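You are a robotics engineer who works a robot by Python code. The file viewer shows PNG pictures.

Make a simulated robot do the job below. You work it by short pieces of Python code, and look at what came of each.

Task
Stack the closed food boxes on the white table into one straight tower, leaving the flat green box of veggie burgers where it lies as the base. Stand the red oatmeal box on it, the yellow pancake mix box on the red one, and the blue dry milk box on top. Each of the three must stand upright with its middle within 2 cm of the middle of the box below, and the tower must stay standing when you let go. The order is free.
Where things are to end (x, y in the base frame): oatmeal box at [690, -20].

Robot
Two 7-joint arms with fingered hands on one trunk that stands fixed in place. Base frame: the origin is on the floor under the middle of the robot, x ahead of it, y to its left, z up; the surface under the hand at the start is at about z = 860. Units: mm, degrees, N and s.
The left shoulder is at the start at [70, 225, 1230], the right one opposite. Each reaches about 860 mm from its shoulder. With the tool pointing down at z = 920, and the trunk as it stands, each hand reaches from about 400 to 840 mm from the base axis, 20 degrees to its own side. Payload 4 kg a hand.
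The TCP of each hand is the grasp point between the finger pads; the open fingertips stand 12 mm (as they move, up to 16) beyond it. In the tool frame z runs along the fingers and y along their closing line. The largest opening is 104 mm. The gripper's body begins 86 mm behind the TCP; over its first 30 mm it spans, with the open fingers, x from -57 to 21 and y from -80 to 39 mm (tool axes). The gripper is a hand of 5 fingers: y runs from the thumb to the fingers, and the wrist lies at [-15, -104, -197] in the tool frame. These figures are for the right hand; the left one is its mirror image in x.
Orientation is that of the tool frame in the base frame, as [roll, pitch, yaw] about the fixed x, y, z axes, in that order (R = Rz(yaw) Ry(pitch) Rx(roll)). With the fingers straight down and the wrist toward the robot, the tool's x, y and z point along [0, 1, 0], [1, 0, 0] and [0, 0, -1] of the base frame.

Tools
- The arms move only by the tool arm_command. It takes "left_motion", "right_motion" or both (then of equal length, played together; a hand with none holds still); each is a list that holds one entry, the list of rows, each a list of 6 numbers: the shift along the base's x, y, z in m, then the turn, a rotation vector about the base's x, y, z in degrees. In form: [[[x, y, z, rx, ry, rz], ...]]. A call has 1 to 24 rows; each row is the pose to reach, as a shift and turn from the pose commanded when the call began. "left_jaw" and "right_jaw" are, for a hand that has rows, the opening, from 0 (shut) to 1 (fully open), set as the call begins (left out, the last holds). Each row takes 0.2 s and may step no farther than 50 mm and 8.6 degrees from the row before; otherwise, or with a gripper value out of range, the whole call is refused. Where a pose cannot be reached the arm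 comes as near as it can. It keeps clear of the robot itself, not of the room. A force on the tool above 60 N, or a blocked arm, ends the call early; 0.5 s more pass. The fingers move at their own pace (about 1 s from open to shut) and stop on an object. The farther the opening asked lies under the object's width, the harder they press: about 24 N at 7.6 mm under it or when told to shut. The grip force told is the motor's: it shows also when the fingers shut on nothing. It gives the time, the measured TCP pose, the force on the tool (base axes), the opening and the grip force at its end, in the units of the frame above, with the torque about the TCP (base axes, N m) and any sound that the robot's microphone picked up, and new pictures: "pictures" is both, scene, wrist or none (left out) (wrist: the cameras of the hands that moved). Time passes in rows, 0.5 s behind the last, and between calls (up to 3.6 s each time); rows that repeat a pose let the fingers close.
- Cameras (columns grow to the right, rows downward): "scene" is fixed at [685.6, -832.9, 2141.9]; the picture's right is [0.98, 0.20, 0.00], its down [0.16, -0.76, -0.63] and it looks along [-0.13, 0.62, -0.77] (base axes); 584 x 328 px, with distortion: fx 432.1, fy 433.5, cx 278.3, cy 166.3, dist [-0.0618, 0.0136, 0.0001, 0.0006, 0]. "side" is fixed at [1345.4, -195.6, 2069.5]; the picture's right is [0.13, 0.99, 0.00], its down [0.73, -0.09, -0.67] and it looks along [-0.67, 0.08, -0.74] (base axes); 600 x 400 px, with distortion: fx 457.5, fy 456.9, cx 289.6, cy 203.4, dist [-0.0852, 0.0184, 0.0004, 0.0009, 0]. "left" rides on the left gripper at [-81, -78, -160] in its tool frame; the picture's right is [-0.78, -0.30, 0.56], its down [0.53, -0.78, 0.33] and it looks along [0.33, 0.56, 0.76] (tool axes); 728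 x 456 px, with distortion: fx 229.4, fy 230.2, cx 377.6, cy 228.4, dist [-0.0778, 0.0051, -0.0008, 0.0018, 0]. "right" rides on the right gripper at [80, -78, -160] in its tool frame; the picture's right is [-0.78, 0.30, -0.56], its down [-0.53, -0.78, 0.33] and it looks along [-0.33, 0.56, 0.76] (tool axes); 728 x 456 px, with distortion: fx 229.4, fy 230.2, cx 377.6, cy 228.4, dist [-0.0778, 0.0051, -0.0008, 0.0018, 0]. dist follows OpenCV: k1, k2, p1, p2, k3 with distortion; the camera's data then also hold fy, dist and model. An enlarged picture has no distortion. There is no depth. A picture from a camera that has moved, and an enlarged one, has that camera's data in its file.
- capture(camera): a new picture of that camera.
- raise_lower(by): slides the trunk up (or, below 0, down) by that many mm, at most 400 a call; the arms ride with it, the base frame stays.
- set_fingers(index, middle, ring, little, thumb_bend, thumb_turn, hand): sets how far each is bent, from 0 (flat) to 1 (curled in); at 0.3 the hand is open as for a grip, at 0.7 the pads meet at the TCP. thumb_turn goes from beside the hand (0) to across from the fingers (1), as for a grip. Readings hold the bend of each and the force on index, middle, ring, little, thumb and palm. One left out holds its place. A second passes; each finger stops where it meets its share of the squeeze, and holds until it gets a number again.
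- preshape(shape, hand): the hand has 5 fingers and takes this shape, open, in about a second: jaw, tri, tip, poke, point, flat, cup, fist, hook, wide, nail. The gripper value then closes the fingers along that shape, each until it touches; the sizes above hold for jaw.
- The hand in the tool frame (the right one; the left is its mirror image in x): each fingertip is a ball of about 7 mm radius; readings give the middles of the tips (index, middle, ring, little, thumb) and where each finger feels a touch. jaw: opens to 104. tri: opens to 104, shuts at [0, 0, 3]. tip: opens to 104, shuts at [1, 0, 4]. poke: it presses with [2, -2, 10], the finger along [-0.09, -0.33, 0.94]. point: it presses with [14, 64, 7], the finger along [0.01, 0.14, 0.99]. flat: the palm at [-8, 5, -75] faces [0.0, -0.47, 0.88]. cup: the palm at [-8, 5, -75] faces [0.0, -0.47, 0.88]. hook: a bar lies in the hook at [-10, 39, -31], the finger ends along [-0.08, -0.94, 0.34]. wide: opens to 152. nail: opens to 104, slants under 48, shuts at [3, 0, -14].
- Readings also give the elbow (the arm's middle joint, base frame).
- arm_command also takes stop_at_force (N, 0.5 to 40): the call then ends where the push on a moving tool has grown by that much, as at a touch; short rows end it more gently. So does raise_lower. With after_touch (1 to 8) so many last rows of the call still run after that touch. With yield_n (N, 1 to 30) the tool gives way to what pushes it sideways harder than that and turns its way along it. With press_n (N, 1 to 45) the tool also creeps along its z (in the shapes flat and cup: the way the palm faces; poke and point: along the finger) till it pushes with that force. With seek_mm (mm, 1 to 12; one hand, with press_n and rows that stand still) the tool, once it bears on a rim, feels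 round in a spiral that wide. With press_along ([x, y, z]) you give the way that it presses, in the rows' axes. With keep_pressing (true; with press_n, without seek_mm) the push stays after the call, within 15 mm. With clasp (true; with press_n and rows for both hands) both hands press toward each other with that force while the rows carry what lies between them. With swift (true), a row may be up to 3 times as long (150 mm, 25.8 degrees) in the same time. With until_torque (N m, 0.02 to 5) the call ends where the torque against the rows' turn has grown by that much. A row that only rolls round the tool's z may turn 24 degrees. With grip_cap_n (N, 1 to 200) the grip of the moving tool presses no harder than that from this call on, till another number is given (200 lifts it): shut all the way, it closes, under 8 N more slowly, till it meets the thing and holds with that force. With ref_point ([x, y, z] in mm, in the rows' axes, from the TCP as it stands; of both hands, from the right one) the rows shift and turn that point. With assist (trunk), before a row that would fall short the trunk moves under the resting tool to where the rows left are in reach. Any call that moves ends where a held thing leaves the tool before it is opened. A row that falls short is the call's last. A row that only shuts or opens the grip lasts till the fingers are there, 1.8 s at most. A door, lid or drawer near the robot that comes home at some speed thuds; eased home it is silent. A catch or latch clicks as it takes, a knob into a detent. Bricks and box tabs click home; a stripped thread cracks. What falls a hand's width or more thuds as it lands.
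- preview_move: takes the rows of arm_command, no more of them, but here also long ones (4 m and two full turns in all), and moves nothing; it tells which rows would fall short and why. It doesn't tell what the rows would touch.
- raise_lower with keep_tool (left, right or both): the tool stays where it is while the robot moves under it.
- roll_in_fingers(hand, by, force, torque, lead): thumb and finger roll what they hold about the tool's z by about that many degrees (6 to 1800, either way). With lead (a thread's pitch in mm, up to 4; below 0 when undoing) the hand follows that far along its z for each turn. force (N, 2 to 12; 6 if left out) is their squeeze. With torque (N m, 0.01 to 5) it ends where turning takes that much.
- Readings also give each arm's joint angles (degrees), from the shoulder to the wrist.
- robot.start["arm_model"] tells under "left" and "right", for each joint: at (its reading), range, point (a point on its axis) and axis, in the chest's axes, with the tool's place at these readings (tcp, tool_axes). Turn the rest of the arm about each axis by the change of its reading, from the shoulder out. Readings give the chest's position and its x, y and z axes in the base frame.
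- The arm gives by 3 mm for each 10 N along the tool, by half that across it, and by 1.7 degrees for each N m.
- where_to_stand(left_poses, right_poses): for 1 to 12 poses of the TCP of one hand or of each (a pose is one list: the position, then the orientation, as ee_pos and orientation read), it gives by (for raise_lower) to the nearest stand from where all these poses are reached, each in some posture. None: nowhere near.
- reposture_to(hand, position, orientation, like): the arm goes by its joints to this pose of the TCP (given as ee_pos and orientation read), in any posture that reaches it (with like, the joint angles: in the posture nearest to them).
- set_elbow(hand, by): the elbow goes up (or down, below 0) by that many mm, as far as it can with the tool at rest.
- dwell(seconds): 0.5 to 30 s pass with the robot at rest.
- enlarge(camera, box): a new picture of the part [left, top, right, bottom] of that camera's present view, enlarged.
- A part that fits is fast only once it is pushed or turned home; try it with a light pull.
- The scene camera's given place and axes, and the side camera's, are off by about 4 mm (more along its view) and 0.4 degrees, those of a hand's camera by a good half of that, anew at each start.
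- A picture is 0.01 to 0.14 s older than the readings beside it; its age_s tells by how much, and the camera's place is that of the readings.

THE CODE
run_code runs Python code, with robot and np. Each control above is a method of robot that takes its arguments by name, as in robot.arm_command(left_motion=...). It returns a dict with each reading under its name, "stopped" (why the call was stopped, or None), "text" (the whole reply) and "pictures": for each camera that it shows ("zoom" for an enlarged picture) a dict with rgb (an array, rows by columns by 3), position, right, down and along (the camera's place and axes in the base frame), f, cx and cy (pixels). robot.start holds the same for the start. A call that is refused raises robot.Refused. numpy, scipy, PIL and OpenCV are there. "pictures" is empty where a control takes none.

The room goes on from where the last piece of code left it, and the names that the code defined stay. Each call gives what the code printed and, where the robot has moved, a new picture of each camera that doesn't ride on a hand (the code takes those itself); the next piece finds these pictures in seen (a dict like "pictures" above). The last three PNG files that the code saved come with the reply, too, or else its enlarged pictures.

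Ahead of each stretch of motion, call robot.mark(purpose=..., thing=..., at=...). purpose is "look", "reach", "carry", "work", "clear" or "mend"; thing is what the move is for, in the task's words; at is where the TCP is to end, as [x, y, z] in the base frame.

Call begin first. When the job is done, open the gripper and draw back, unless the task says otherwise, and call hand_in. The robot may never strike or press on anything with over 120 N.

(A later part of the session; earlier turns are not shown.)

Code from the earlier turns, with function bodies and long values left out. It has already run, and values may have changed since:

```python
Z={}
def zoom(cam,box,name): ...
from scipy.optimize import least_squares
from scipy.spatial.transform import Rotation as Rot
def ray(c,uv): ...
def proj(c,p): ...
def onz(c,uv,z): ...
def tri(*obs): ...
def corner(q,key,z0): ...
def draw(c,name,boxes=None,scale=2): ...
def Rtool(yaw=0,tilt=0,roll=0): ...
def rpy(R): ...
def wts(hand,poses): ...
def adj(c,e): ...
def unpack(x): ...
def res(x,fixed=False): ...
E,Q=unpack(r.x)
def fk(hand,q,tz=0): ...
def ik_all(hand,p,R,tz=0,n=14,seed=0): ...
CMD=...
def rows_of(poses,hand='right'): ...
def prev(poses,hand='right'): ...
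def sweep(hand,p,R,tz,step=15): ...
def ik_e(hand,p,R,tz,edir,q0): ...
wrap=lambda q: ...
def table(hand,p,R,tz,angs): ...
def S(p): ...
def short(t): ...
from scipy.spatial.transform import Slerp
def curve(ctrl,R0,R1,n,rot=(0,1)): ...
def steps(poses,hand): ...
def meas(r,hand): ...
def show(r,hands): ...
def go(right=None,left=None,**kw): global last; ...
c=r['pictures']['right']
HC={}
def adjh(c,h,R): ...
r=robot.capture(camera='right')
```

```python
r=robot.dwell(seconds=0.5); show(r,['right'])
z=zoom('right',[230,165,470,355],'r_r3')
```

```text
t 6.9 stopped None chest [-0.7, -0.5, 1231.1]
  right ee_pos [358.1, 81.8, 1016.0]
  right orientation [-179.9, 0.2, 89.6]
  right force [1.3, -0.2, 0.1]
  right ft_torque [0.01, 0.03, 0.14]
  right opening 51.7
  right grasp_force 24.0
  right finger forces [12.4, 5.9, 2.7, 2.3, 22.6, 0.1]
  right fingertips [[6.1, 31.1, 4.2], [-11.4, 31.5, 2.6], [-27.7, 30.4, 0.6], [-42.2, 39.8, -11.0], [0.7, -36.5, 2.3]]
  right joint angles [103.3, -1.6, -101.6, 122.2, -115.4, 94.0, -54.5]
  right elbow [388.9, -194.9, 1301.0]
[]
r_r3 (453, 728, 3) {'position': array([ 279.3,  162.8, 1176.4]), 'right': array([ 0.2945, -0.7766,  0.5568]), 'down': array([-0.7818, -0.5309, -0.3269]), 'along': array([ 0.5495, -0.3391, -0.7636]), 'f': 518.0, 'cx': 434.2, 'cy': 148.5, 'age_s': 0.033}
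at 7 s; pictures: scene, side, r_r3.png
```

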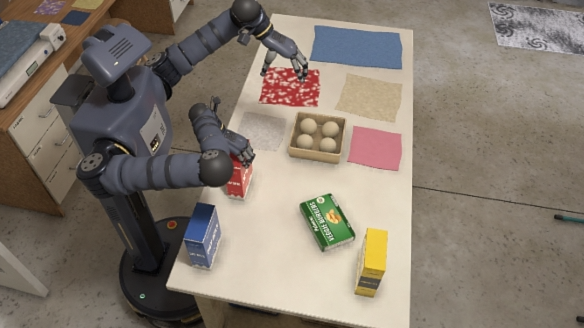

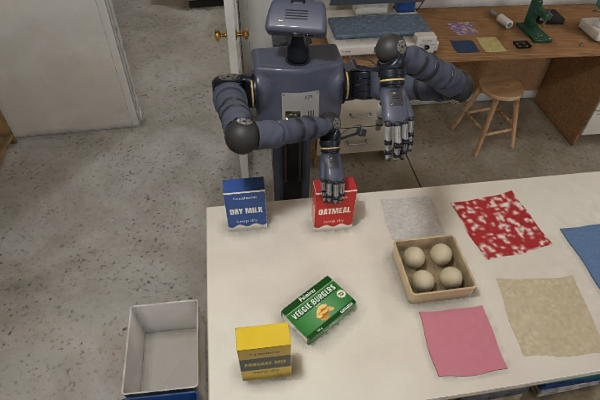

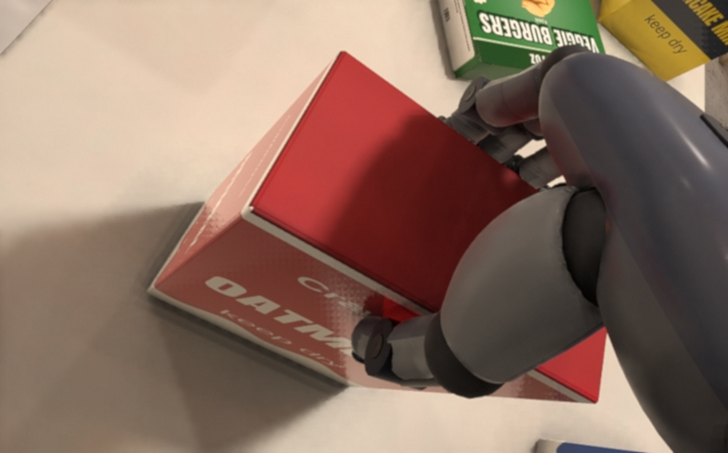

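```python
TY=33.3; C0=np.array([688.,-22.5])
Rp=Rtool(TY); off=Rp@np.array([-3.4,-2.5,0])
t=np.array([C0[0]-off[0],C0[1]-off[1],1065.])
p0=CMD['right'][0]
path=curve([p0,p0+(0,0,55),(430,60,1105),(630,0,1112),t+(0,0,35),t],CMD['right'][1],Rp,19,rot=(.08,.9))
print(steps(path,'right'),[p.round(0).tolist() for p,_ in path]); pv=short(prev(path)); print(pv)
if pv.startswith('every'):
    robot.mark(purpose='carry',thing='red oatmeal box',at=[t[0],t[1],1049.])
    r=go(right=path,pictures='wrist')
    zoom('right',[200,165,470,375],'r_r4'); zoom('side',[255,245,385,350],'s_r4'); zoom('scene',[265,155,405,260],'c_r4')
```

```text
(np.float64(27.9), np.float64(4.1)) [[356.0, 81.0, 1021.0], [358.0, 81.0, 1034.0], [364.0, 79.0, 1053.0], [380.0, 74.0, 1073.0], [403.0, 67.0, 1086.0], [429.0, 60.0, 1094.0], [455.0, 52.0, 1099.0], [482.0, 44.0, 1103.0], [508.0, 36.0, 1106.0], [535.0, 29.0, 1107.0], [561.0, 20.0, 1108.0], [588.0, 12.0, 1108.0], [615.0, 4.0, 1108.0], [640.0, -3.0, 1106.0], [663.0, -10.0, 1101.0], [679.0, -16.0, 1091.0], [687.0, -18.0, 1077.0], [688.0, -18.0, 1068.0], [688.0, -18.0, 1065.0]]
every row is in reach
t 11.9 stopped None chest [0.8, 0.3, 1231.6]
  right ee_pos [689.6, -17.1, 1067.2]
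  right orientation [-180.0, 0.3, 123.2]
  right force [0.1, 0.3, -6.5]
  right ft_torque [0.03, -0.04, -0.01]
  right opening 46.7
  right grasp_force 23.6
  right finger forces [12.6, 7.1, 3.1, 0.0, 23.0, 0.1]
  right fingertips [[6.1, 30.1, 4.6], [-10.9, 30.1, 4.0], [-28.1, 31.2, 0.9], [-42.3, 39.8, -13.1], [-0.3, -37.4, 3.0]]
  right joint angles [94.6, 17.8, -91.8, 66.7, -97.5, 55.9, -160.8]
  right elbow [388.4, -307.8, 1256.9]
["right joints allow a turn about the tool's z of: [100.0, 0.0]"]
r_r4 (453, 728, 3) {'position': array([ 578.8,    7.3, 1227.2]), 'right': array([ 0.6695, -0.4882,  0.5599]), 'down': array([-0.358 , -0.8725, -0.3326]), 'along': array([ 0.6508,  0.0222, -0.7589]), 'f': 455.7, 'cx': 462.8, 'cy': 133.1, 'age_s': 0.034}
s_r4 (396, 600, 3) {'position': array([1345.4, -195.6, 2069.5]), 'right': array([0.1258, 0.9921, 0.    ]), 'down': array([ 0.7322, -0.0929, -0.6747]), 'along': array([-0.6693,  0.0849, -0.7381]), 'f': 1695.2, 'cx': 185.9, 'cy': -154.6, 'age_s': 0.023}
c_r4 (327, 584, 3) {'position': array([ 685.6, -832.9, 2141.9]), 'right': array([0.9792, 0.2029, 0.    ]), 'down': array([ 0.1572, -0.7586, -0.6323]), 'along': array([-0.1283,  0.6192, -0.7747]), 'f': 1341.0, 'cx': 114.5, 'cy': 35.1, 'age_s': 0.047}
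at 12 s; pictures: scene, side, r_r4.png, s_r4.png, c_r4.png
```

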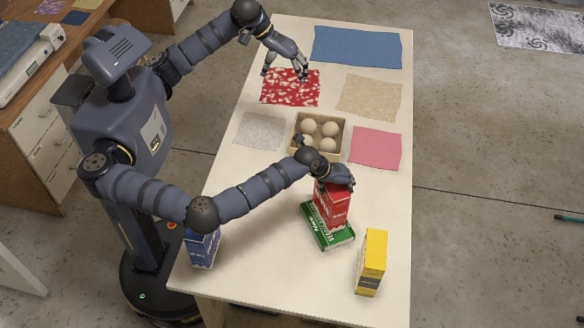

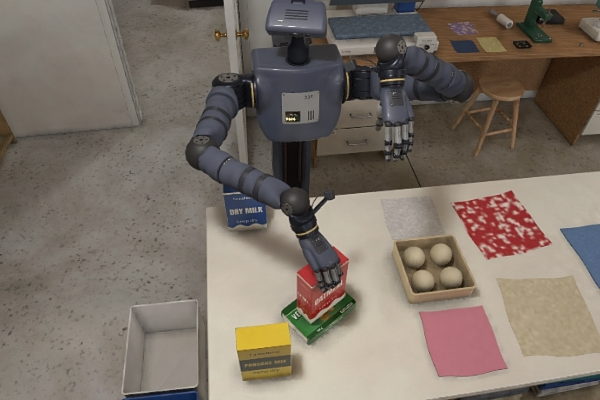

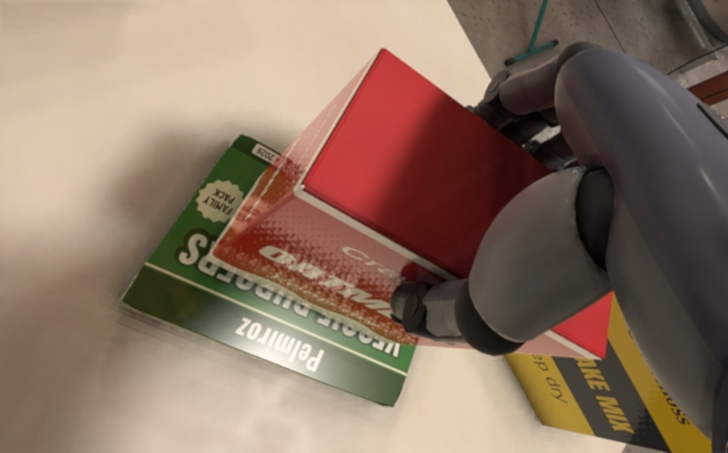

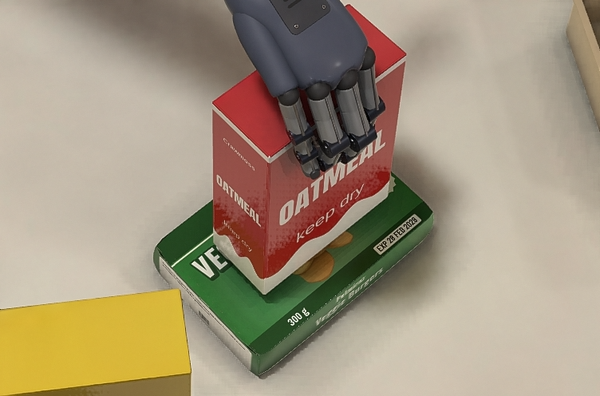

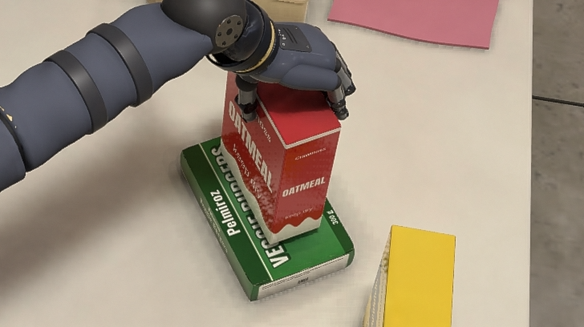

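```python
DIM=np.array([59.4,129.1,187.5])
def cam(n,Rh=None):
    k=n[0]
    if k in 'sc': return adj(Z[n],E[k])
    h='right' if k=='r' else 'left'
    return adjh(Z[n],h,Rh[h])
def fitbox(o,x0,Rh):
    def pt(x,key): return x[:3]+Rot.from_euler('xyz',x[3:],degrees=True).as_matrix()@(np.array([key[0]/2,key[1]/2,key[2]-.5])*DIM)
    cs={n:cam(n,Rh) for n,_,_ in o}
    def f(x):
        out=[]
        for n,key,uv in o:
            c=cs[n]; p=pt(x,key); out+=list((proj(c,p)-uv)/c['f']*((p-c['position'])@c['along']))
        return np.array(out)
    s=least_squares(f,x0); x=s.x; R=Rot.from_euler('xyz',x[3:],degrees=True).as_matrix()
    Ry=Rot.from_euler('z',x[5],degrees=True).as_matrix()
    print('centre',x[:3].round(1),'roll,pitch,yaw',x[3:].round(2),'bottom',(x[:3]-R[:,2]*DIM[2]/2).round(1),'top',(x[:3]+R[:,2]*DIM[2]/2).round(1),'rms mm',np.sqrt(np.mean(s.fun**2)).round(2),'max',np.abs(s.fun).max().round(1))
    return x[:3],R
Rh={'right':meas(last,'right')[1],'left':CMD['left'][1]}
o=[('s_r4',(-1,-1,1),(211,102)),('s_r4',(1,-1,1),(269,158)),('s_r4',(1,1,1),(407,55)),('s_r4',(-1,1,1),(349,4)),('s_r4',(1,-1,0),(264,295)),('s_r4',(-1,-1,0),(214,243)),('s_r4',(1,1,0),(388,196)),
('c_r4',(-1,-1,1),(285,146)),('c_r4',(1,-1,1),(341,126)),('c_r4',(-1,-1,0),(270,245)),('c_r4',(1,-1,0),(320,226)),
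('r_r4',(1,1,1),(383,47)),('r_r4',(-1,1,1),(299,187)),('r_r4',(-1,-1,1),(605,359)),('r_r4',(-1,1,0),(207,258))]
cb,Rb=fitbox(o,[688,-22,1005,0,0,33],Rh)
cb2,Rb2=fitbox(o[:11],[688,-22,1005,0,0,33],Rh)
```

```text
centre [ 687.7  -20.5 1004.9] roll,pitch,yaw [ 0.58 -0.91 32.54] bottom [688.5 -18.9 911.2] top [ 687.   -22.1 1098.7] rms mm 0.67 max 1.1
centre [ 687.3  -20.7 1004.3] roll,pitch,yaw [ 0.58 -0.95 32.77] bottom [688.1 -19.1 910.6] top [ 686.5  -22.3 1098. ] rms mm 0.54 max 1.0
at 12 s; pictures: none, as the robot has not moved
```

```python
def place_rows(hand,cb,Rb,xy,yaw,drops,nfix=3):
    p0,R0=CMD[hand]; pm,_=meas(last,hand)
    Rt=Rot.from_euler('z',yaw,degrees=True).as_matrix(); dR=Rt@Rb.T
    pn=np.array([xy[0],xy[1],cb[2]])+dR@(pm-cb); d=pn-pm
    rv=Rot.from_matrix(dR).as_rotvec(); out=[]
    for i,dz in enumerate(drops):
        a=min(1,(i+1)/nfix); out.append((p0+a*d-np.array([0,0,dz]),Rot.from_rotvec(a*rv).as_matrix()@R0))
    print('correction',d.round(1),np.degrees(rv).round(2)); return out
path=place_rows('right',cb,Rb,C0,TY,[3,7,10,12.5,14,15.5,17,18.2,19.4,20.6])
r=go(right=path,stop_at_force=5,pictures='wrist')
zoom('right',[200,165,470,375],'r_r5'); zoom('side',[255,245,385,350],'s_r5'); zoom('scene',[265,155,405,260],'c_r5')
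```

```text
correction [ 0.7 -0.9 -0.1] [-0.98  0.44  0.75]
t 14.1 stopped stopped in row 9 (right hand): the force on the tool changed by as much as was asked; the commanded pose now lies on the row's line, as far along as the tool got chest [0.3, 0.4, 1231.5]
  right ee_pos [689.2, -18.2, 1052.9]
  right orientation [-179.1, 0.5, 123.8]
  right force [-0.7, 1.1, -3.8]
  right ft_torque [0.03, -0.09, 0.0]
  right opening 46.7
  right grasp_force 23.7
  right finger forces [12.8, 7.3, 3.1, 0.0, 23.6, 0.0]
  right fingertips [[6.1, 30.1, 4.6], [-10.6, 31.3, 3.9], [-26.7, 31.0, 0.9], [-42.3, 39.8, -13.1], [1.5, -38.2, 3.4]]
  right joint angles [93.4, 17.2, -92.2, 65.4, -97.3, 55.6, -162.6]
  right elbow [390.8, -302.5, 1251.5]
["right joints allow a turn about the tool's z of: [100.0, 0.0]", "stopped in row 9 (right hand): the force on the tool changed by as much as was asked; the commanded pose now lies on the row's line, as far along as the tool got"]
r_r5 (453, 728, 3) {'position': array([ 581.6,    8.3, 1212.6]), 'right': array([ 0.6837, -0.4693,  0.5588]), 'down': array([-0.3493, -0.8828, -0.314 ]), 'along': array([ 0.6407,  0.0194, -0.7676]), 'f': 455.7, 'cx': 462.8, 'cy': 133.1, 'age_s': 0.045}
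s_r5 (396, 600, 3) {'position': array([1345.4, -195.6, 2069.5]), 'right': array([0.1258, 0.9921, 0.    ]), 'down': array([ 0.7322, -0.0929, -0.6747]), 'along': array([-0.6693,  0.0849, -0.7381]), 'f': 1695.2, 'cx': 185.9, 'cy': -154.6, 'age_s': 0.034}
c_r5 (327, 584, 3) {'position': array([ 685.6, -832.9, 2141.9]), 'right': array([0.9792, 0.2029, 0.    ]), 'down': array([ 0.1572, -0.7586, -0.6323]), 'along': array([-0.1283,  0.6192, -0.7747]), 'f': 1341.0, 'cx': 114.5, 'cy': 35.1, 'age_s': 0.025}
at 14 s; pictures: scene, side, r_r5.png, s_r5.png, c_r5.png
```

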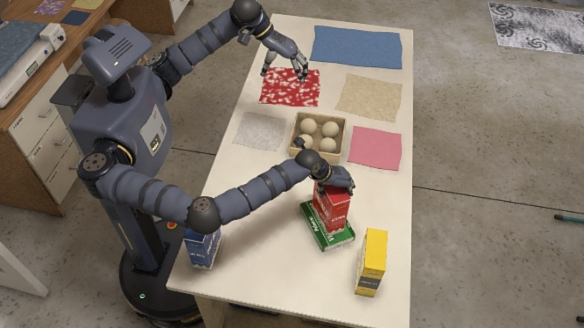

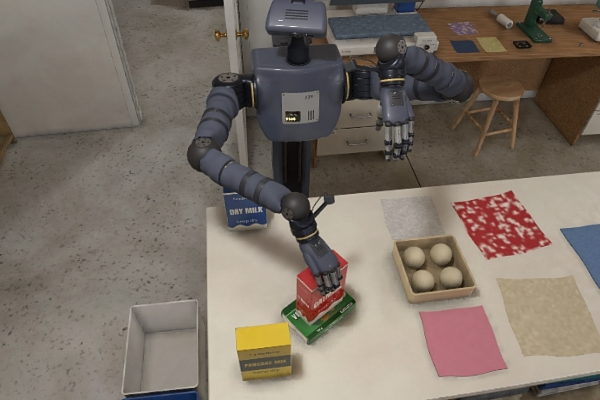

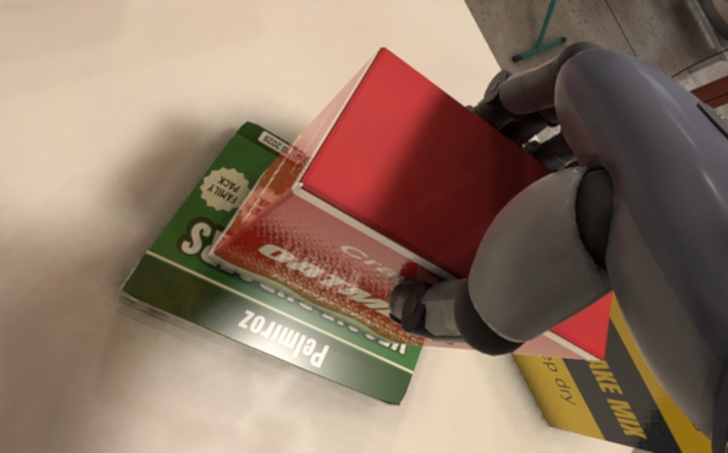

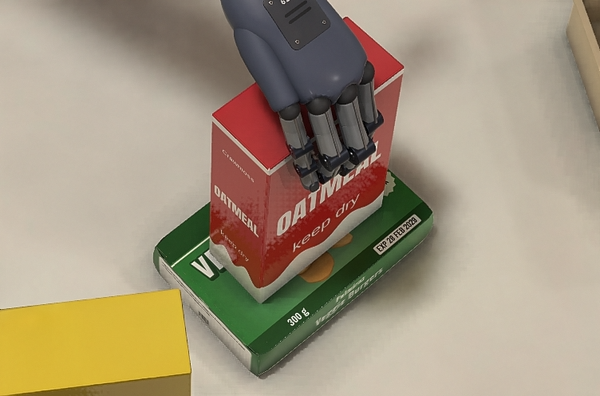

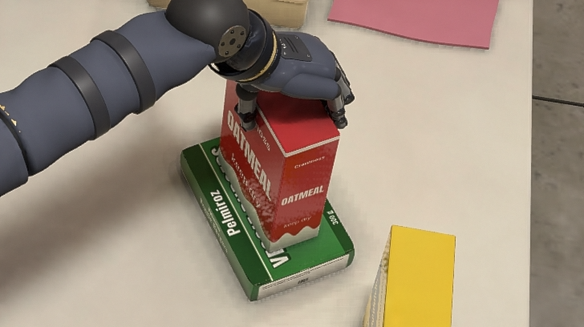

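```python
p0,R0=CMD['right']
g=np.array([836.5,-191,1015.5]); Rg=Rtool(0,10)
path=curve([p0,p0+(0,0,70),p0+(15,-20,100),(790,-170,1140),g-Rg[:,2]*75,g],R0,Rg,17,rot=(.15,.8))
print(steps(path,'right'),[p.round(0).tolist() for p,_ in path]); pv=short(prev(path)); print(pv)
# clearance of the open fingertips to the boxes along the path
tips=np.array([[6,59,3],[-11,59,4],[-28,60,0],[-43,57,-19],[0,-60,2.]])
def sd(p,c,yaw,dim=DIM):
    q=np.abs(Rot.from_euler('z',-yaw,degrees=True).apply(p-np.array(c)))-dim/2
    return np.linalg.norm(np.maximum(q,0),axis=-1)+np.minimum(q.max(axis=-1),0)
def dense(path,start):
    ps=[start]+list(path); out=[]
    for a,b in zip(ps,ps[1:]):
        sl=Slerp([0,1],Rot.from_matrix([a[1],b[1]]))
        for u in np.linspace(0,1,6)[1:]: out.append((a[0]*(1-u)+b[0]*u,sl([u]).as_matrix()[0]))
    return out
cl=[min(sd(p+tips@R.T,c,y).min()-7 for p,R in dense(path,CMD['right'])) for c,y in (((688,-22,990),33.3),((836.5,-193,955.5),0))]; print('clearance',np.round(cl,1))
if pv.startswith('every') and min(cl)>10:
    robot.mark(purpose='clear',thing='red oatmeal box',at=p0.tolist())
    r=go(right=[CMD['right']],right_jaw=1.0)
    if r['right_opening']>95 and not r['stopped']:
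        robot.mark(purpose='reach',thing='yellow pancake mix box',at=g.tolist())
        r=go(right=path,pictures='wrist')
        zoom('right',[200,165,470,375],'r_y1'); zoom('side',[225,245,385,385],'s_y1'); zoom('scene',[265,155,425,305],'c_y1')
```

```text
(np.float64(28.1), np.float64(6.1)) [[689.0, -18.0, 1058.0], [689.0, -19.0, 1073.0], [691.0, -20.0, 1096.0], [695.0, -26.0, 1121.0], [707.0, -43.0, 1140.0], [722.0, -66.0, 1145.0], [738.0, -89.0, 1145.0], [753.0, -112.0, 1143.0], [770.0, -135.0, 1137.0], [786.0, -156.0, 1128.0], [802.0, -173.0, 1113.0], [815.0, -183.0, 1091.0], [824.0, -188.0, 1068.0], [830.0, -190.0, 1046.0], [834.0, -191.0, 1029.0], [836.0, -191.0, 1019.0], [836.0, -191.0, 1016.0]]
every row is in reach
clearance [20.2 14.8]
t 16.7 stopped None chest [-0.0, 0.7, 1232.6]
  right ee_pos [690.3, -19.7, 1051.1]
  right orientation [-179.0, 0.4, 123.8]
  right force [0.0, -0.2, 1.1]
  right ft_torque [-0.01, -0.01, 0.0]
  right opening 102.6
  right grasp_force 0.0
  right finger forces [0.0, 0.0, 0.1, 0.0, 0.0, 0.0]
  right fingertips [[5.5, 57.2, 2.7], [-11.7, 58.5, 3.6], [-27.6, 58.8, 0.2], [-42.9, 54.1, -16.3], [0.3, -59.5, 2.3]]
  right joint angles [93.2, 17.1, -92.2, 65.1, -97.2, 55.5, -162.8]
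  right elbow [391.0, -304.6, 1249.0]
["right joints allow a turn about the tool's z of: [100.0, 0.0]"]
t 20.5 stopped None chest [-0.0, 0.7, 1232.6]
  right ee_pos [835.4, -191.9, 1014.9]
  right orientation [170.1, 0.0, 90.4]
  right force [0.5, 0.6, 0.6]
  right ft_torque [0.02, 0.04, -0.04]
  right opening 102.6
  right grasp_force 0.1
  right finger forces [0.0, 0.0, 0.0, 0.0, 0.0, 0.0]
  right fingertips [[5.5, 57.2, 2.7], [-11.7, 58.5, 3.6], [-27.6, 58.8, 0.2], [-42.9, 54.1, -16.3], [0.3, -59.5, 2.3]]
  right joint angles [87.1, 11.9, -93.3, 27.9, -105.4, 41.2, -155.9]
  right elbow [396.3, -273.6, 1212.0]
["right joints allow a turn about the tool's z of: [30.0, 0.0]"]
r_y1 (453, 728, 3) {'position': array([ 729.1, -111.6, 1158.1]), 'right': array([ 0.2026, -0.7738,  0.6001]), 'down': array([-0.7051, -0.5406, -0.459 ]), 'along': array([ 0.6795, -0.3301, -0.6551]), 'f': 455.7, 'cx': 462.8, 'cy': 133.1, 'age_s': 0.047}
s_y1 (396, 600, 3) {'position': array([1345.4, -195.6, 2069.5]), 'right': array([0.1258, 0.9921, 0.    ]), 'down': array([ 0.7322, -0.0929, -0.6747]), 'along': array([-0.6693,  0.0849, -0.7381]), 'f': 1264.7, 'cx': 256.7, 'cy': -115.3, 'age_s': 0.036}
c_y1 (327, 584, 3) {'position': array([ 685.6, -832.9, 2141.9]), 'right': array([0.9792, 0.2029, 0.    ]), 'down': array([ 0.1572, -0.7586, -0.6323]), 'along': array([-0.1283,  0.6192, -0.7747]), 'f': 934.5, 'cx': 145.8, 'cy': 24.4, 'age_s': 0.027}
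at 21 s; pictures: scene, side, r_y1.png, s_y1.png, c_y1.png
```

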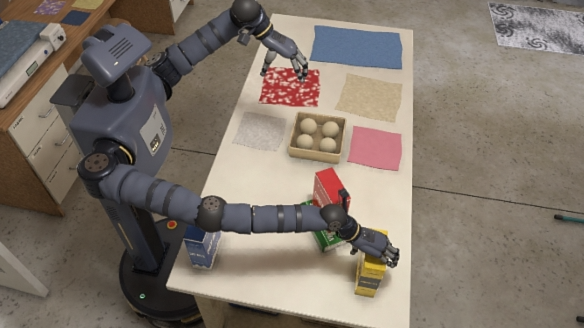

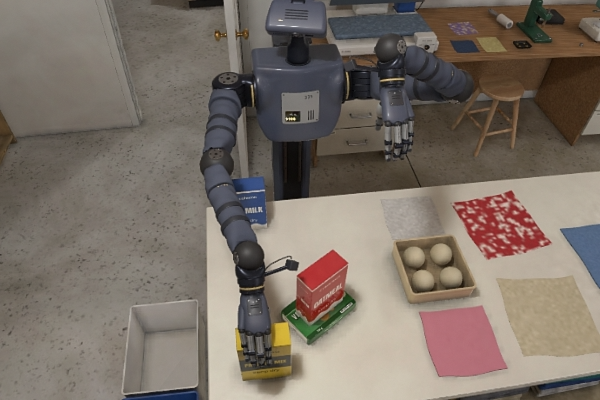

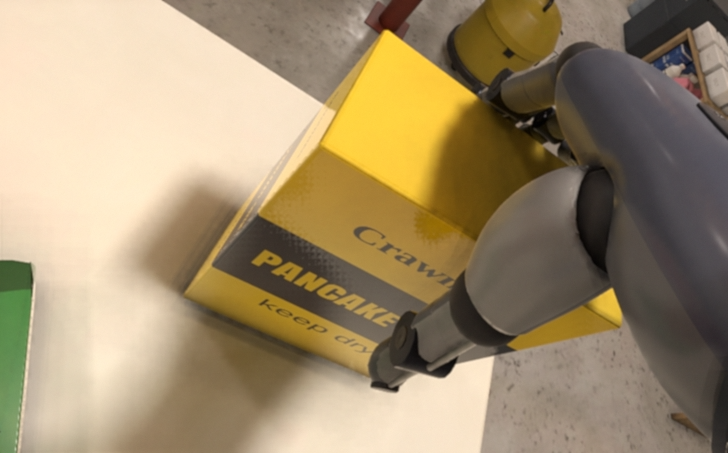

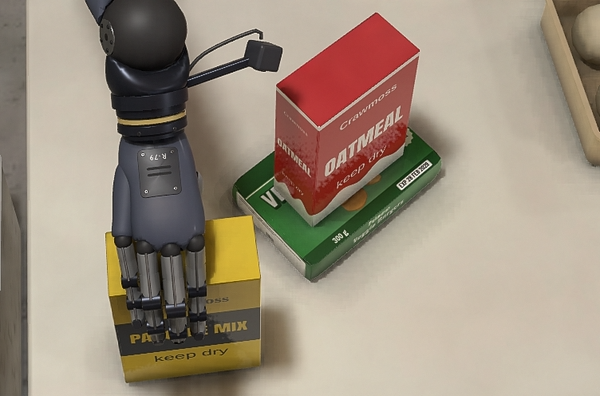

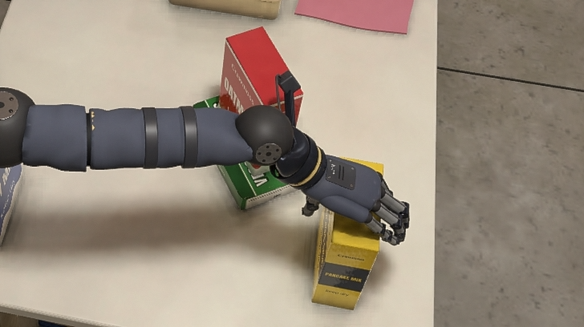

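```python
Rh['right']=meas(last,'right')[1]
o=[('r_y1',(1,1,1),(386,29)),('r_y1',(-1,1,1),(320,145)),('r_y1',(-1,-1,1),(620,327)),('r_y1',(-1,1,0),(183,295)),
('s_y1',(-1,1,1),(252,215)),('s_y1',(1,1,1),(260,278)),('s_y1',(1,-1,1),(108,296)),('s_y1',(1,-1,0),(125,383)),('s_y1',(1,1,0),(260,366))]
fitbox(o,[836,-193,955,0,0,0],Rh)
zoom('side',[275,243,375,330],'s_r6'); zoom('left',[440,120,600,260],'l_r6')
```

```text
centre [ 835.9 -192.8  953.8] roll,pitch,yaw [-0.02 -0.02 -0.32] bottom [ 835.9 -192.8  860. ] top [ 835.8 -192.8 1047.5] rms mm 0.72 max 1.5
s_r6 (396, 600, 3) {'position': array([1345.4, -195.6, 2069.5]), 'right': array([0.1258, 0.9921, 0.    ]), 'down': array([ 0.7322, -0.0929, -0.6747]), 'along': array([-0.6693,  0.0849, -0.7381]), 'f': 2053.1, 'cx': 139.8, 'cy': -178.2, 'age_s': 0.036}
l_r6 (453, 728, 3) {'position': array([ 416.3,   75.3, 1492.2]), 'right': array([-0.297 , -0.776 , -0.5564]), 'down': array([-0.7772,  0.535 , -0.3314]), 'along': array([ 0.5548,  0.334 , -0.762 ]), 'f': 678.0, 'cx': -91.1, 'cy': 351.7, 'age_s': 0.048}
at 21 s; pictures: s_r6.png, l_r6.png
```

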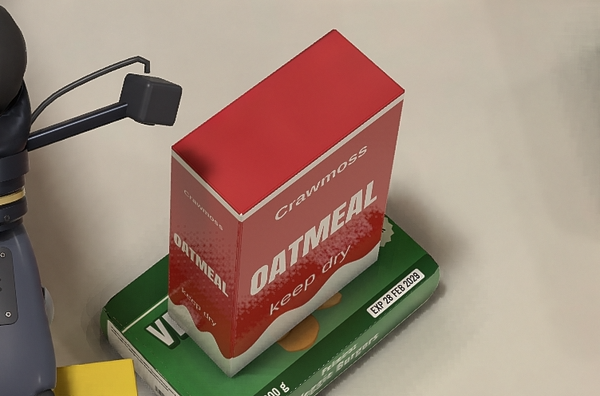

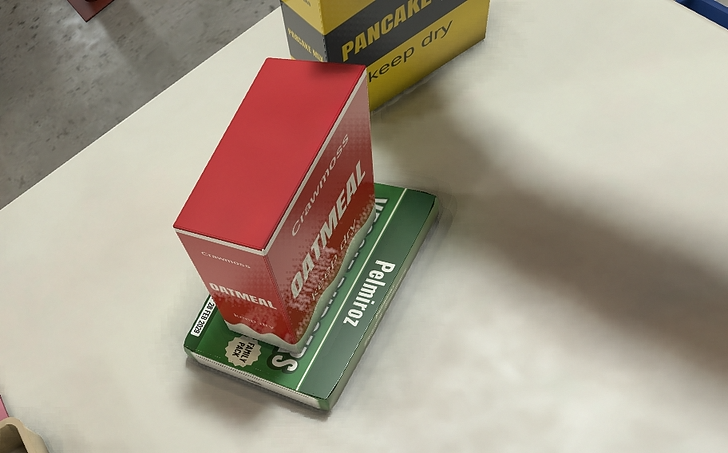

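```python
o=[('s_r6',(-1,-1,1),(171,146)),('s_r6',(1,-1,1),(240,215)),('s_r6',(1,1,1),(405,91)),('s_r6',(-1,1,1),(335,28)),('s_r6',(1,-1,0),(232,377)),('s_r6',(-1,-1,0),(168,312)),('s_r6',(1,1,0),(379,260)),
('l_r6',(1,-1,1),(267,57)),('l_r6',(-1,-1,1),(366,65)),('l_r6',(-1,1,1),(263,251)),('l_r6',(1,1,1),(172,226)),('l_r6',(-1,1,0),(297,353)),('l_r6',(1,1,0),(228,329))]
cR,RR=fitbox(o,[688,-22,990,0,0,33],Rh)
p0,R0=CMD['right']; p1=p0+(3,0,0)
r=go(right=[(p1,R0)]*11,right_jaw=0.0,pictures='wrist')
zoom('right',[200,165,470,375],'r_y2')
```

```text
centre [688.  -22.1 991.2] roll,pitch,yaw [ 0.09 -0.21 32.81] bottom [688.2 -21.8 897.5] top [ 687.8  -22.4 1085. ] rms mm 0.4 max 1.0
t 24.0 stopped None chest [-0.1, 0.5, 1232.6]
  right ee_pos [839.2, -192.9, 1013.0]
  right orientation [170.6, 0.1, 90.1]
  right force [-2.0, -1.2, -0.1]
  right ft_torque [-0.02, 0.3, 0.04]
  right opening 58.0
  right grasp_force 23.9
  right finger forces [4.2, 10.6, 1.0, 4.7, 20.8, 0.1]
  right fingertips [[4.5, 37.4, 6.2], [-11.6, 33.5, 3.9], [-28.0, 33.4, -0.1], [-42.2, 39.9, -12.0], [1.9, -35.8, 2.1]]
  right joint angles [86.8, 9.5, -92.2, 23.1, -103.8, 41.3, -159.3]
  right elbow [399.0, -261.1, 1214.0]
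["right joints allow a turn about the tool's z of: [20.0, 0.0]"]
r_y2 (453, 728, 3) {'position': array([ 734.2, -111.6, 1158.8]), 'right': array([ 0.1989, -0.7745,  0.6005]), 'down': array([-0.7103, -0.536 , -0.4562]), 'along': array([ 0.6753, -0.3358, -0.6567]), 'f': 455.7, 'cx': 462.8, 'cy': 133.1, 'age_s': 0.026}
at 24 s; pictures: scene, side, r_y2.png
```

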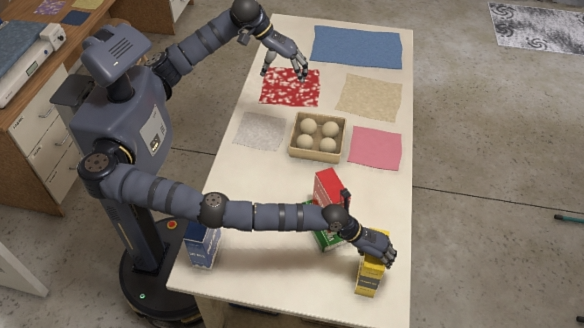

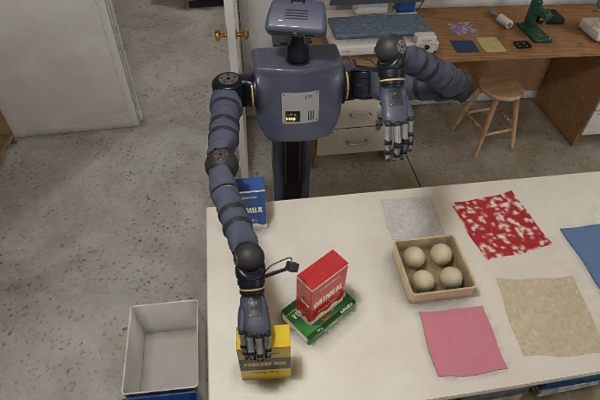

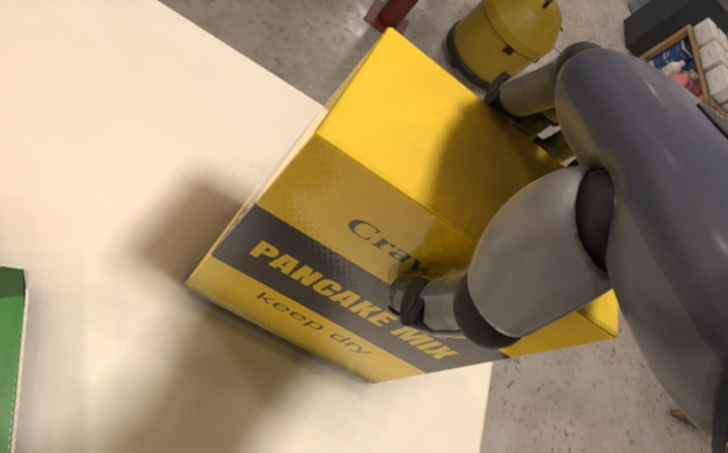

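```python
def boxpts(c,R,n=7):
    a=np.linspace(-.5,.5,n); G=np.array(np.meshgrid(a,a,a)).reshape(3,-1).T; G=G[np.abs(G).max(1)>.49]
    return np.array(c)+(G*DIM)@R.T
p0,R0=CMD['right']; pm,Rm=meas(last,'right')
rel=(Rm.T@(np.array([836,-192.8,954.5])-pm),Rm.T)   # box in tool frame
Rp=Rtool(33,8); C1=np.array([688.,-22.3])
t=np.array([C1[0],C1[1],1085+22+93.75])-Rp@rel[0]; t[:2]=C1+(1,3)
path=curve([p0,p0+(-6,0,70),(795,-195,1170),(755,-185,1290),(700,-60,1305),t+(0,0,28),t],R0,Rp,22,rot=(.2,.92))
print(steps(path,'right'),[p.round(0).tolist() for p,_ in path]); pv=short(prev(path)); print(pv)
cl=[sd(boxpts(p+R@rel[0],R@rel[1],13),cR,33).min() for p,R in dense(path,CMD['right'])]; print(np.round(cl[::4]),min(cl))
if pv.startswith('every') and min(cl)>14:
    robot.mark(purpose='carry',thing='yellow pancake mix box',at=[t[0],t[1],t[2]-22])
    r=go(right=path,pictures='wrist')
    zoom('right',[200,165,470,375],'r_y3'); zoom('side',[262,205,392,315],'s_y3'); zoom('scene',[265,120,405,235],'c_y3')
```

```text
(np.float64(27.0), np.float64(4.0)) [[839.0, -191.0, 1020.0], [838.0, -191.0, 1031.0], [835.0, -191.0, 1048.0], [831.0, -191.0, 1071.0], [825.0, -192.0, 1096.0], [816.0, -192.0, 1122.0], [807.0, -192.0, 1147.0], [797.0, -192.0, 1172.0], [787.0, -191.0, 1197.0], [777.0, -188.0, 1222.0], [767.0, -182.0, 1246.0], [756.0, -170.0, 1268.0], [744.0, -152.0, 1283.0], [732.0, -129.0, 1292.0], [721.0, -105.0, 1297.0], [711.0, -81.0, 1298.0], [702.0, -59.0, 1297.0], [695.0, -39.0, 1292.0], [691.0, -26.0, 1281.0], [689.0, -20.0, 1270.0], [689.0, -19.0, 1262.0], [689.0, -19.0, 1259.0]]
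right row 13, 14, 15, 16, 17 (row 13: joint 7 at its end ; short by 22.0 mm and 3.0 degrees
[88. 88. 87. 86. 85. 83. 80. 77. 73. 69. 64. 59. 53. 45. 39. 41. 47. 53. 58. 60. 60. 59. 55. 47. 39. 30. 24. 22.] 21.199271063375477
at 24 s; pictures: scene, side
```

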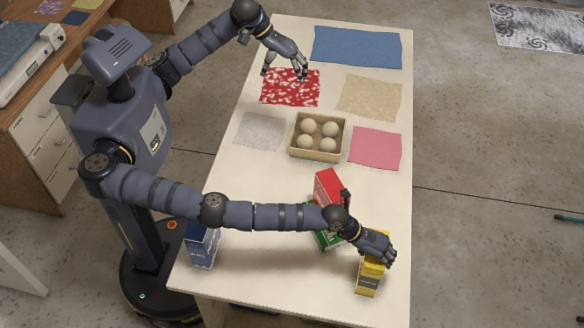

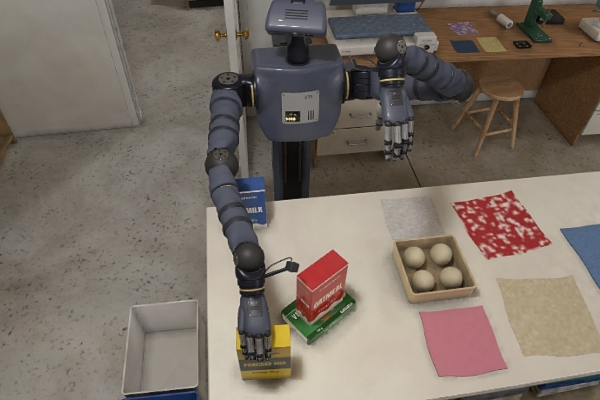

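```python
for rot in ((.35,1.0),(.45,1.0),(.55,1.0)):
    path=curve([p0,p0+(-6,0,70),(785,-198,1170),(725,-190,1285),(685,-60,1298),t+(0,0,24),t],R0,Rp,22,rot=rot)
    cl=[sd(boxpts(p+R@rel[0],R@rel[1],13),cR,33).min() for p,R in dense(path,CMD['right'])]
    print(rot,steps(path,'right'),short(prev(path)),np.round(cl[::6]))
for yaw in (33,36,40):
    for tl in (2,6,10):
        print(yaw,tl,short(prev(path+[(t-(0,0,22),Rtool(yaw,tl)),(t+(0,0,45),Rtool(yaw,tl))])))
```

```text
(0.35, 1.0) (np.float64(26.9), np.float64(4.4)) every row is in reach [88. 88. 86. 84. 79. 74. 67. 58. 48. 36. 33. 42. 51. 54. 54. 49. 38. 27. 22.]
(0.45, 1.0) (np.float64(26.9), np.float64(5.2)) every row is in reach [88. 88. 86. 84. 79. 74. 67. 58. 49. 36. 32. 42. 51. 54. 54. 49. 38. 27. 22.]
(0.55, 1.0) (np.float64(26.9), np.float64(6.1)) every row is in reach [88. 88. 86. 84. 79. 74. 67. 58. 49. 36. 30. 42. 51. 54. 54. 49. 38. 27. 22.]
33 2 right row 24 (row 24: joint 7 at its end ; short by 29.0 mm and 0.0 degrees
33 6 every row is in reach
33 10 every row is in reach
36 2 right row 24 (row 24: joint 7 at its end ; short by 62.0 mm and 1.0 degrees
36 6 right row 24 (row 24: joint 7 at its end ; short by 35.0 mm and 0.0 degrees
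36 10 every row is in reach
40 2 right row 23, 24 (row 23: joint 7 at its end ; short by 11.0 mm and 5.0 degrees
40 6 right row 23, 24 (row 23: joint 7 at its end ; short by 8.0 mm and 3.0 degrees
40 10 right row 23, 24 (row 23: joint 7 at its end ; short by 4.0 mm and 1.0 degrees
at 24 s; pictures: scene, side
```

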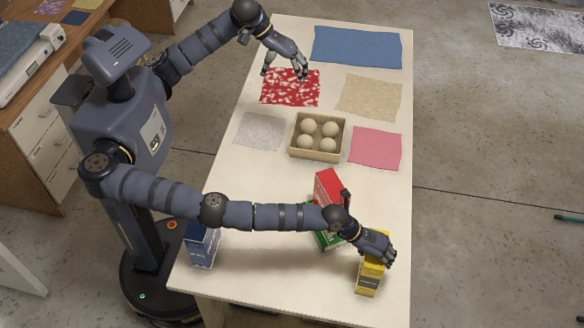

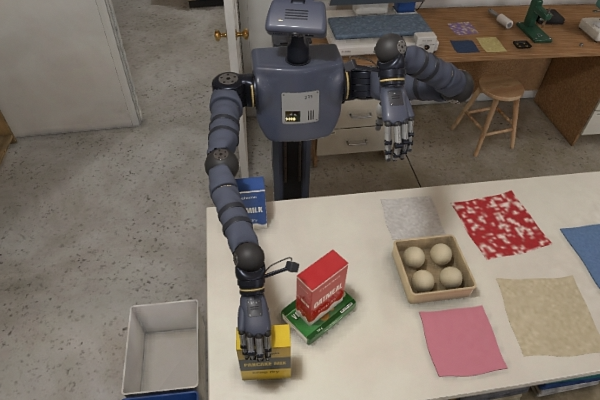

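```python
Rp=Rtool(32.5,7.5)
path=curve([p0,p0+(-6,0,70),(785,-198,1170),(725,-190,1285),(685,-60,1298),t+(0,0,24),t],R0,Rp,22,rot=(.42,1.0))
pv=short(prev(path)); print(pv)
if pv.startswith('every'):
    robot.mark(purpose='carry',thing='yellow pancake mix box',at=[t[0],t[1],t[2]-22])
    r=go(right=path,pictures='wrist')
    zoom('right',[200,165,470,375],'r_y3'); zoom('side',[262,195,402,315],'s_y3'); zoom('scene',[265,115,405,235],'c_y3')
```

```text
every row is in reach
t 29.6 stopped None chest [2.6, -0.4, 1231.9]
  right ee_pos [690.7, -19.9, 1259.5]
  right orientation [172.3, 0.1, 122.7]
  right force [-0.8, -0.2, -5.9]
  right ft_torque [0.01, 0.03, -0.04]
  right opening 55.3
  right grasp_force 23.7
  right finger forces [2.7, 12.1, 1.8, 2.1, 18.9, 0.1]
  right fingertips [[6.5, 36.4, 5.8], [-11.6, 33.5, 3.9], [-26.6, 34.3, -0.1], [-42.2, 36.3, -12.4], [0.2, -35.0, 2.4]]
  right joint angles [108.5, 16.8, -83.0, 61.0, -91.1, 65.9, -165.1]
  right elbow [373.0, -300.2, 1334.2]
["right joints allow a turn about the tool's z of: [90.0, 0.0]"]
r_y3 (453, 728, 3) {'position': array([ 562.6,   -4.9, 1406.7]), 'right': array([ 0.6023, -0.535 ,  0.5924]), 'down': array([-0.3248, -0.8423, -0.4302]), 'along': array([ 0.7292,  0.0667, -0.6811]), 'f': 455.7, 'cx': 462.8, 'cy': 133.1, 'age_s': 0.026}
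s_y3 (396, 600, 3) {'position': array([1345.4, -195.6, 2069.5]), 'right': array([0.1258, 0.9921, 0.    ]), 'down': array([ 0.7322, -0.0929, -0.6747]), 'along': array([-0.6693,  0.0849, -0.7381]), 'f': 1492.5, 'cx': 160.2, 'cy': 27.6, 'age_s': 0.048}
c_y3 (327, 584, 3) {'position': array([ 685.6, -832.9, 2141.9]), 'right': array([0.9792, 0.2029, 0.    ]), 'down': array([ 0.1572, -0.7586, -0.6323]), 'along': array([-0.1283,  0.6192, -0.7747]), 'f': 1175.5, 'cx': 136.6, 'cy': 139.7, 'age_s': 0.039}
at 30 s; pictures: scene, side, r_y3.png, s_y3.png, c_y3.png
```

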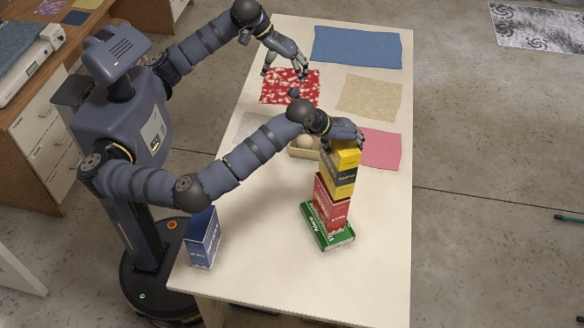

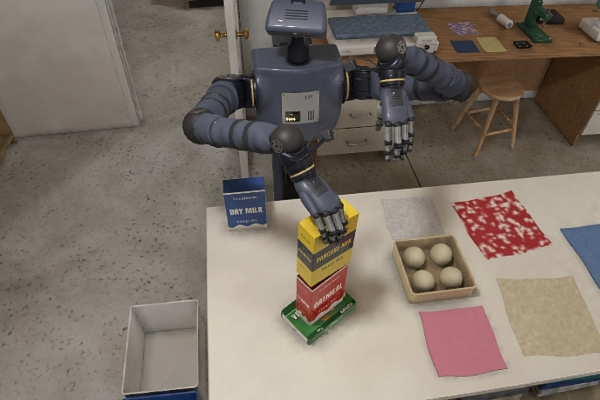

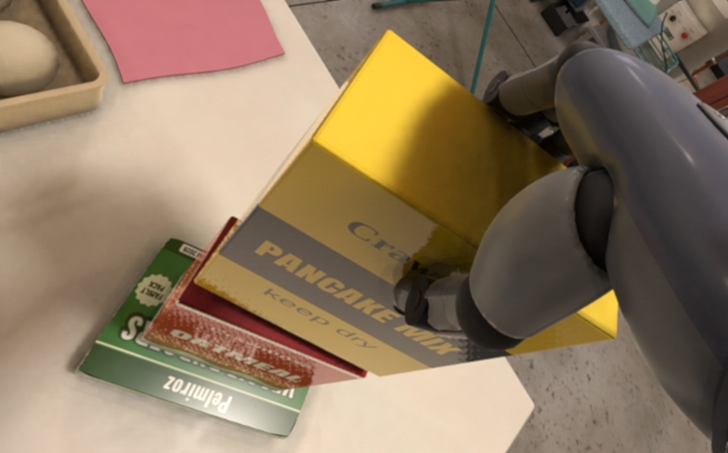

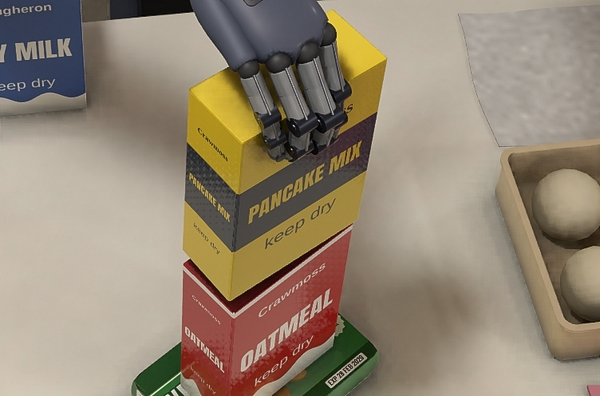

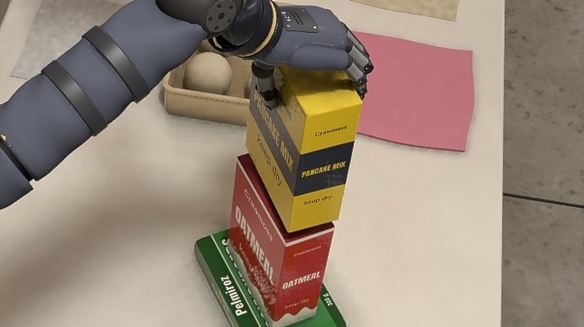

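```python
Rh['right']=meas(last,'right')[1]
o=[('s_y3',(-1,-1,1),(189,90)),('s_y3',(1,-1,1),(242,148)),('s_y3',(1,1,1),(387,58)),('s_y3',(-1,1,1),(331,8)),('s_y3',(1,-1,0),(229,302)),('s_y3',(-1,-1,0),(182,250)),('s_y3',(1,1,0),(357,221)),
('c_y3',(-1,-1,1),(305,119)),('c_y3',(1,-1,1),(363,101)),('c_y3',(-1,-1,0),(288,233)),('c_y3',(1,-1,0),(339,218)),('c_y3',(-1,1,0),(246,147)),
('r_y3',(1,1,1),(389,29)),('r_y3',(-1,1,1),(312,139)),('r_y3',(-1,-1,1),(617,338)),('r_y3',(-1,1,0),(193,281)),('r_y3',(-1,-1,0),(375,377))]
cb,Rb=fitbox(o,[688,-22,1200,0,0,33],Rh)
fitbox(o[:12],[688,-22,1200,0,0,33],Rh); fitbox(o[12:],[688,-22,1200,0,0,33],Rh)
for n,key,uv in [('r_y3',(1,1,1),(233,216)),('r_y3',(-1,1,1),(178,302)),('r_y3',(-1,-1,1),(366,378)),('s_y3',(1,-1,1),(233,314)),('s_y3',(-1,-1,1),(182,263)),('c_y3',(-1,-1,1),(286,243)),('c_y3',(1,-1,1),(335,226))]:
    p=cR+RR@(np.array([key[0]/2,key[1]/2,.5])*DIM); print(n,key,proj(cam(n,Rh),p).round(1),uv)
```

```text
centre [ 691.2  -20.8 1197.2] roll,pitch,yaw [-0.89 -0.15 29.09] bottom [ 692.1  -22.  1103.4] top [ 690.2  -19.7 1290.9] rms mm 1.26 max 3.5
centre [ 691.3  -21.5 1197.4] roll,pitch,yaw [-1.18 -0.33 29.44] bottom [ 692.7  -22.9 1103.6] top [ 689.8  -20.1 1291.1] rms mm 1.02 max 2.6
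centre [ 690.2  -19.7 1198.4] roll,pitch,yaw [-0.46  0.13 28.89] bottom [ 690.3  -20.5 1104.7] top [ 690.   -18.9 1292.2] rms mm 0.81 max 1.6
r_y3 (1, 1, 1) [235.1 215.7] (233, 216)
r_y3 (-1, 1, 1) [180.3 301.8] (178, 302)
r_y3 (-1, -1, 1) [367.  378.6] (366, 378)
s_y3 (1, -1, 1) [233.6 313.4] (233, 314)
s_y3 (-1, -1, 1) [182.6 263.4] (182, 263)
c_y3 (-1, -1, 1) [286.4 243.4] (286, 243)
c_y3 (1, -1, 1) [335.2 227.1] (335, 226)
at 30 s; pictures: none, as the robot has not moved
```

```python
path=place_rows('right',cb,Rb,(687.8,-22.4),32.0,[3,7,11,14,16,17.5,19,20.2,21.4,22.6,23.8,25])
pv=short(prev(path)); print(pv)
if pv.startswith('every'):
    r=go(right=path,stop_at_force=5,pictures='wrist')
    zoom('right',[200,165,470,375],'r_y4'); zoom('side',[272,195,392,300],'s_y4'); zoom('scene',[285,125,395,225],'c_y4')
```

```text
correction [-2.7 -2.3  0. ] [0.69 0.59 2.91]
every row is in reach
t 32.2 stopped stopped in row 10 (right hand): the force on the tool changed by as much as was asked; the commanded pose now lies on the row's line, as far along as the tool got chest [2.4, -0.4, 1231.8]
  right ee_pos [686.3, -22.4, 1239.8]
  right orientation [172.7, -0.9, 125.6]
  right force [0.1, -0.2, -3.5]
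  right ft_torque [0.0, -0.06, -0.03]
  right opening 54.7
  right grasp_force 24.5
  right finger forces [2.9, 12.3, 2.2, 1.6, 18.7, 0.0]
  right fingertips [[6.5, 36.4, 5.8], [-10.7, 32.9, 5.2], [-27.7, 34.7, 0.1], [-43.1, 35.5, -13.0], [0.4, -33.5, 3.1]]
  right joint angles [106.1, 18.7, -82.2, 63.1, -89.8, 64.6, -167.9]
  right elbow [375.4, -312.4, 1324.9]
["right joints allow a turn about the tool's z of: [100.0, 0.0]", "stopped in row 10 (right hand): the force on the tool changed by as much as was asked; the commanded pose now lies on the row's line, as far along as the tool got"]
r_y4 (453, 728, 3) {'position': array([ 559.9,  -15.3, 1389.7]), 'right': array([ 0.6374, -0.5098,  0.5778]), 'down': array([-0.2845, -0.8526, -0.4383]), 'along': array([ 0.7161,  0.115 , -0.6885]), 'f': 455.7, 'cx': 462.8, 'cy': 133.1, 'age_s': 0.025}
s_y4 (396, 600, 3) {'position': array([1345.4, -195.6, 2069.5]), 'right': array([0.1258, 0.9921, 0.    ]), 'down': array([ 0.7322, -0.0929, -0.6747]), 'along': array([-0.6693,  0.0849, -0.7381]), 'f': 1709.2, 'cx': 140.2, 'cy': 31.6, 'age_s': 0.047}
c_y4 (327, 584, 3) {'position': array([ 685.6, -832.9, 2141.9]), 'right': array([0.9792, 0.2029, 0.    ]), 'down': array([ 0.1572, -0.7586, -0.6323]), 'along': array([-0.1283,  0.6192, -0.7747]), 'f': 1411.5, 'cx': 89.3, 'cy': 135.2, 'age_s': 0.038}
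at 32 s; pictures: scene, side, r_y4.png, s_y4.png, c_y4.png
```

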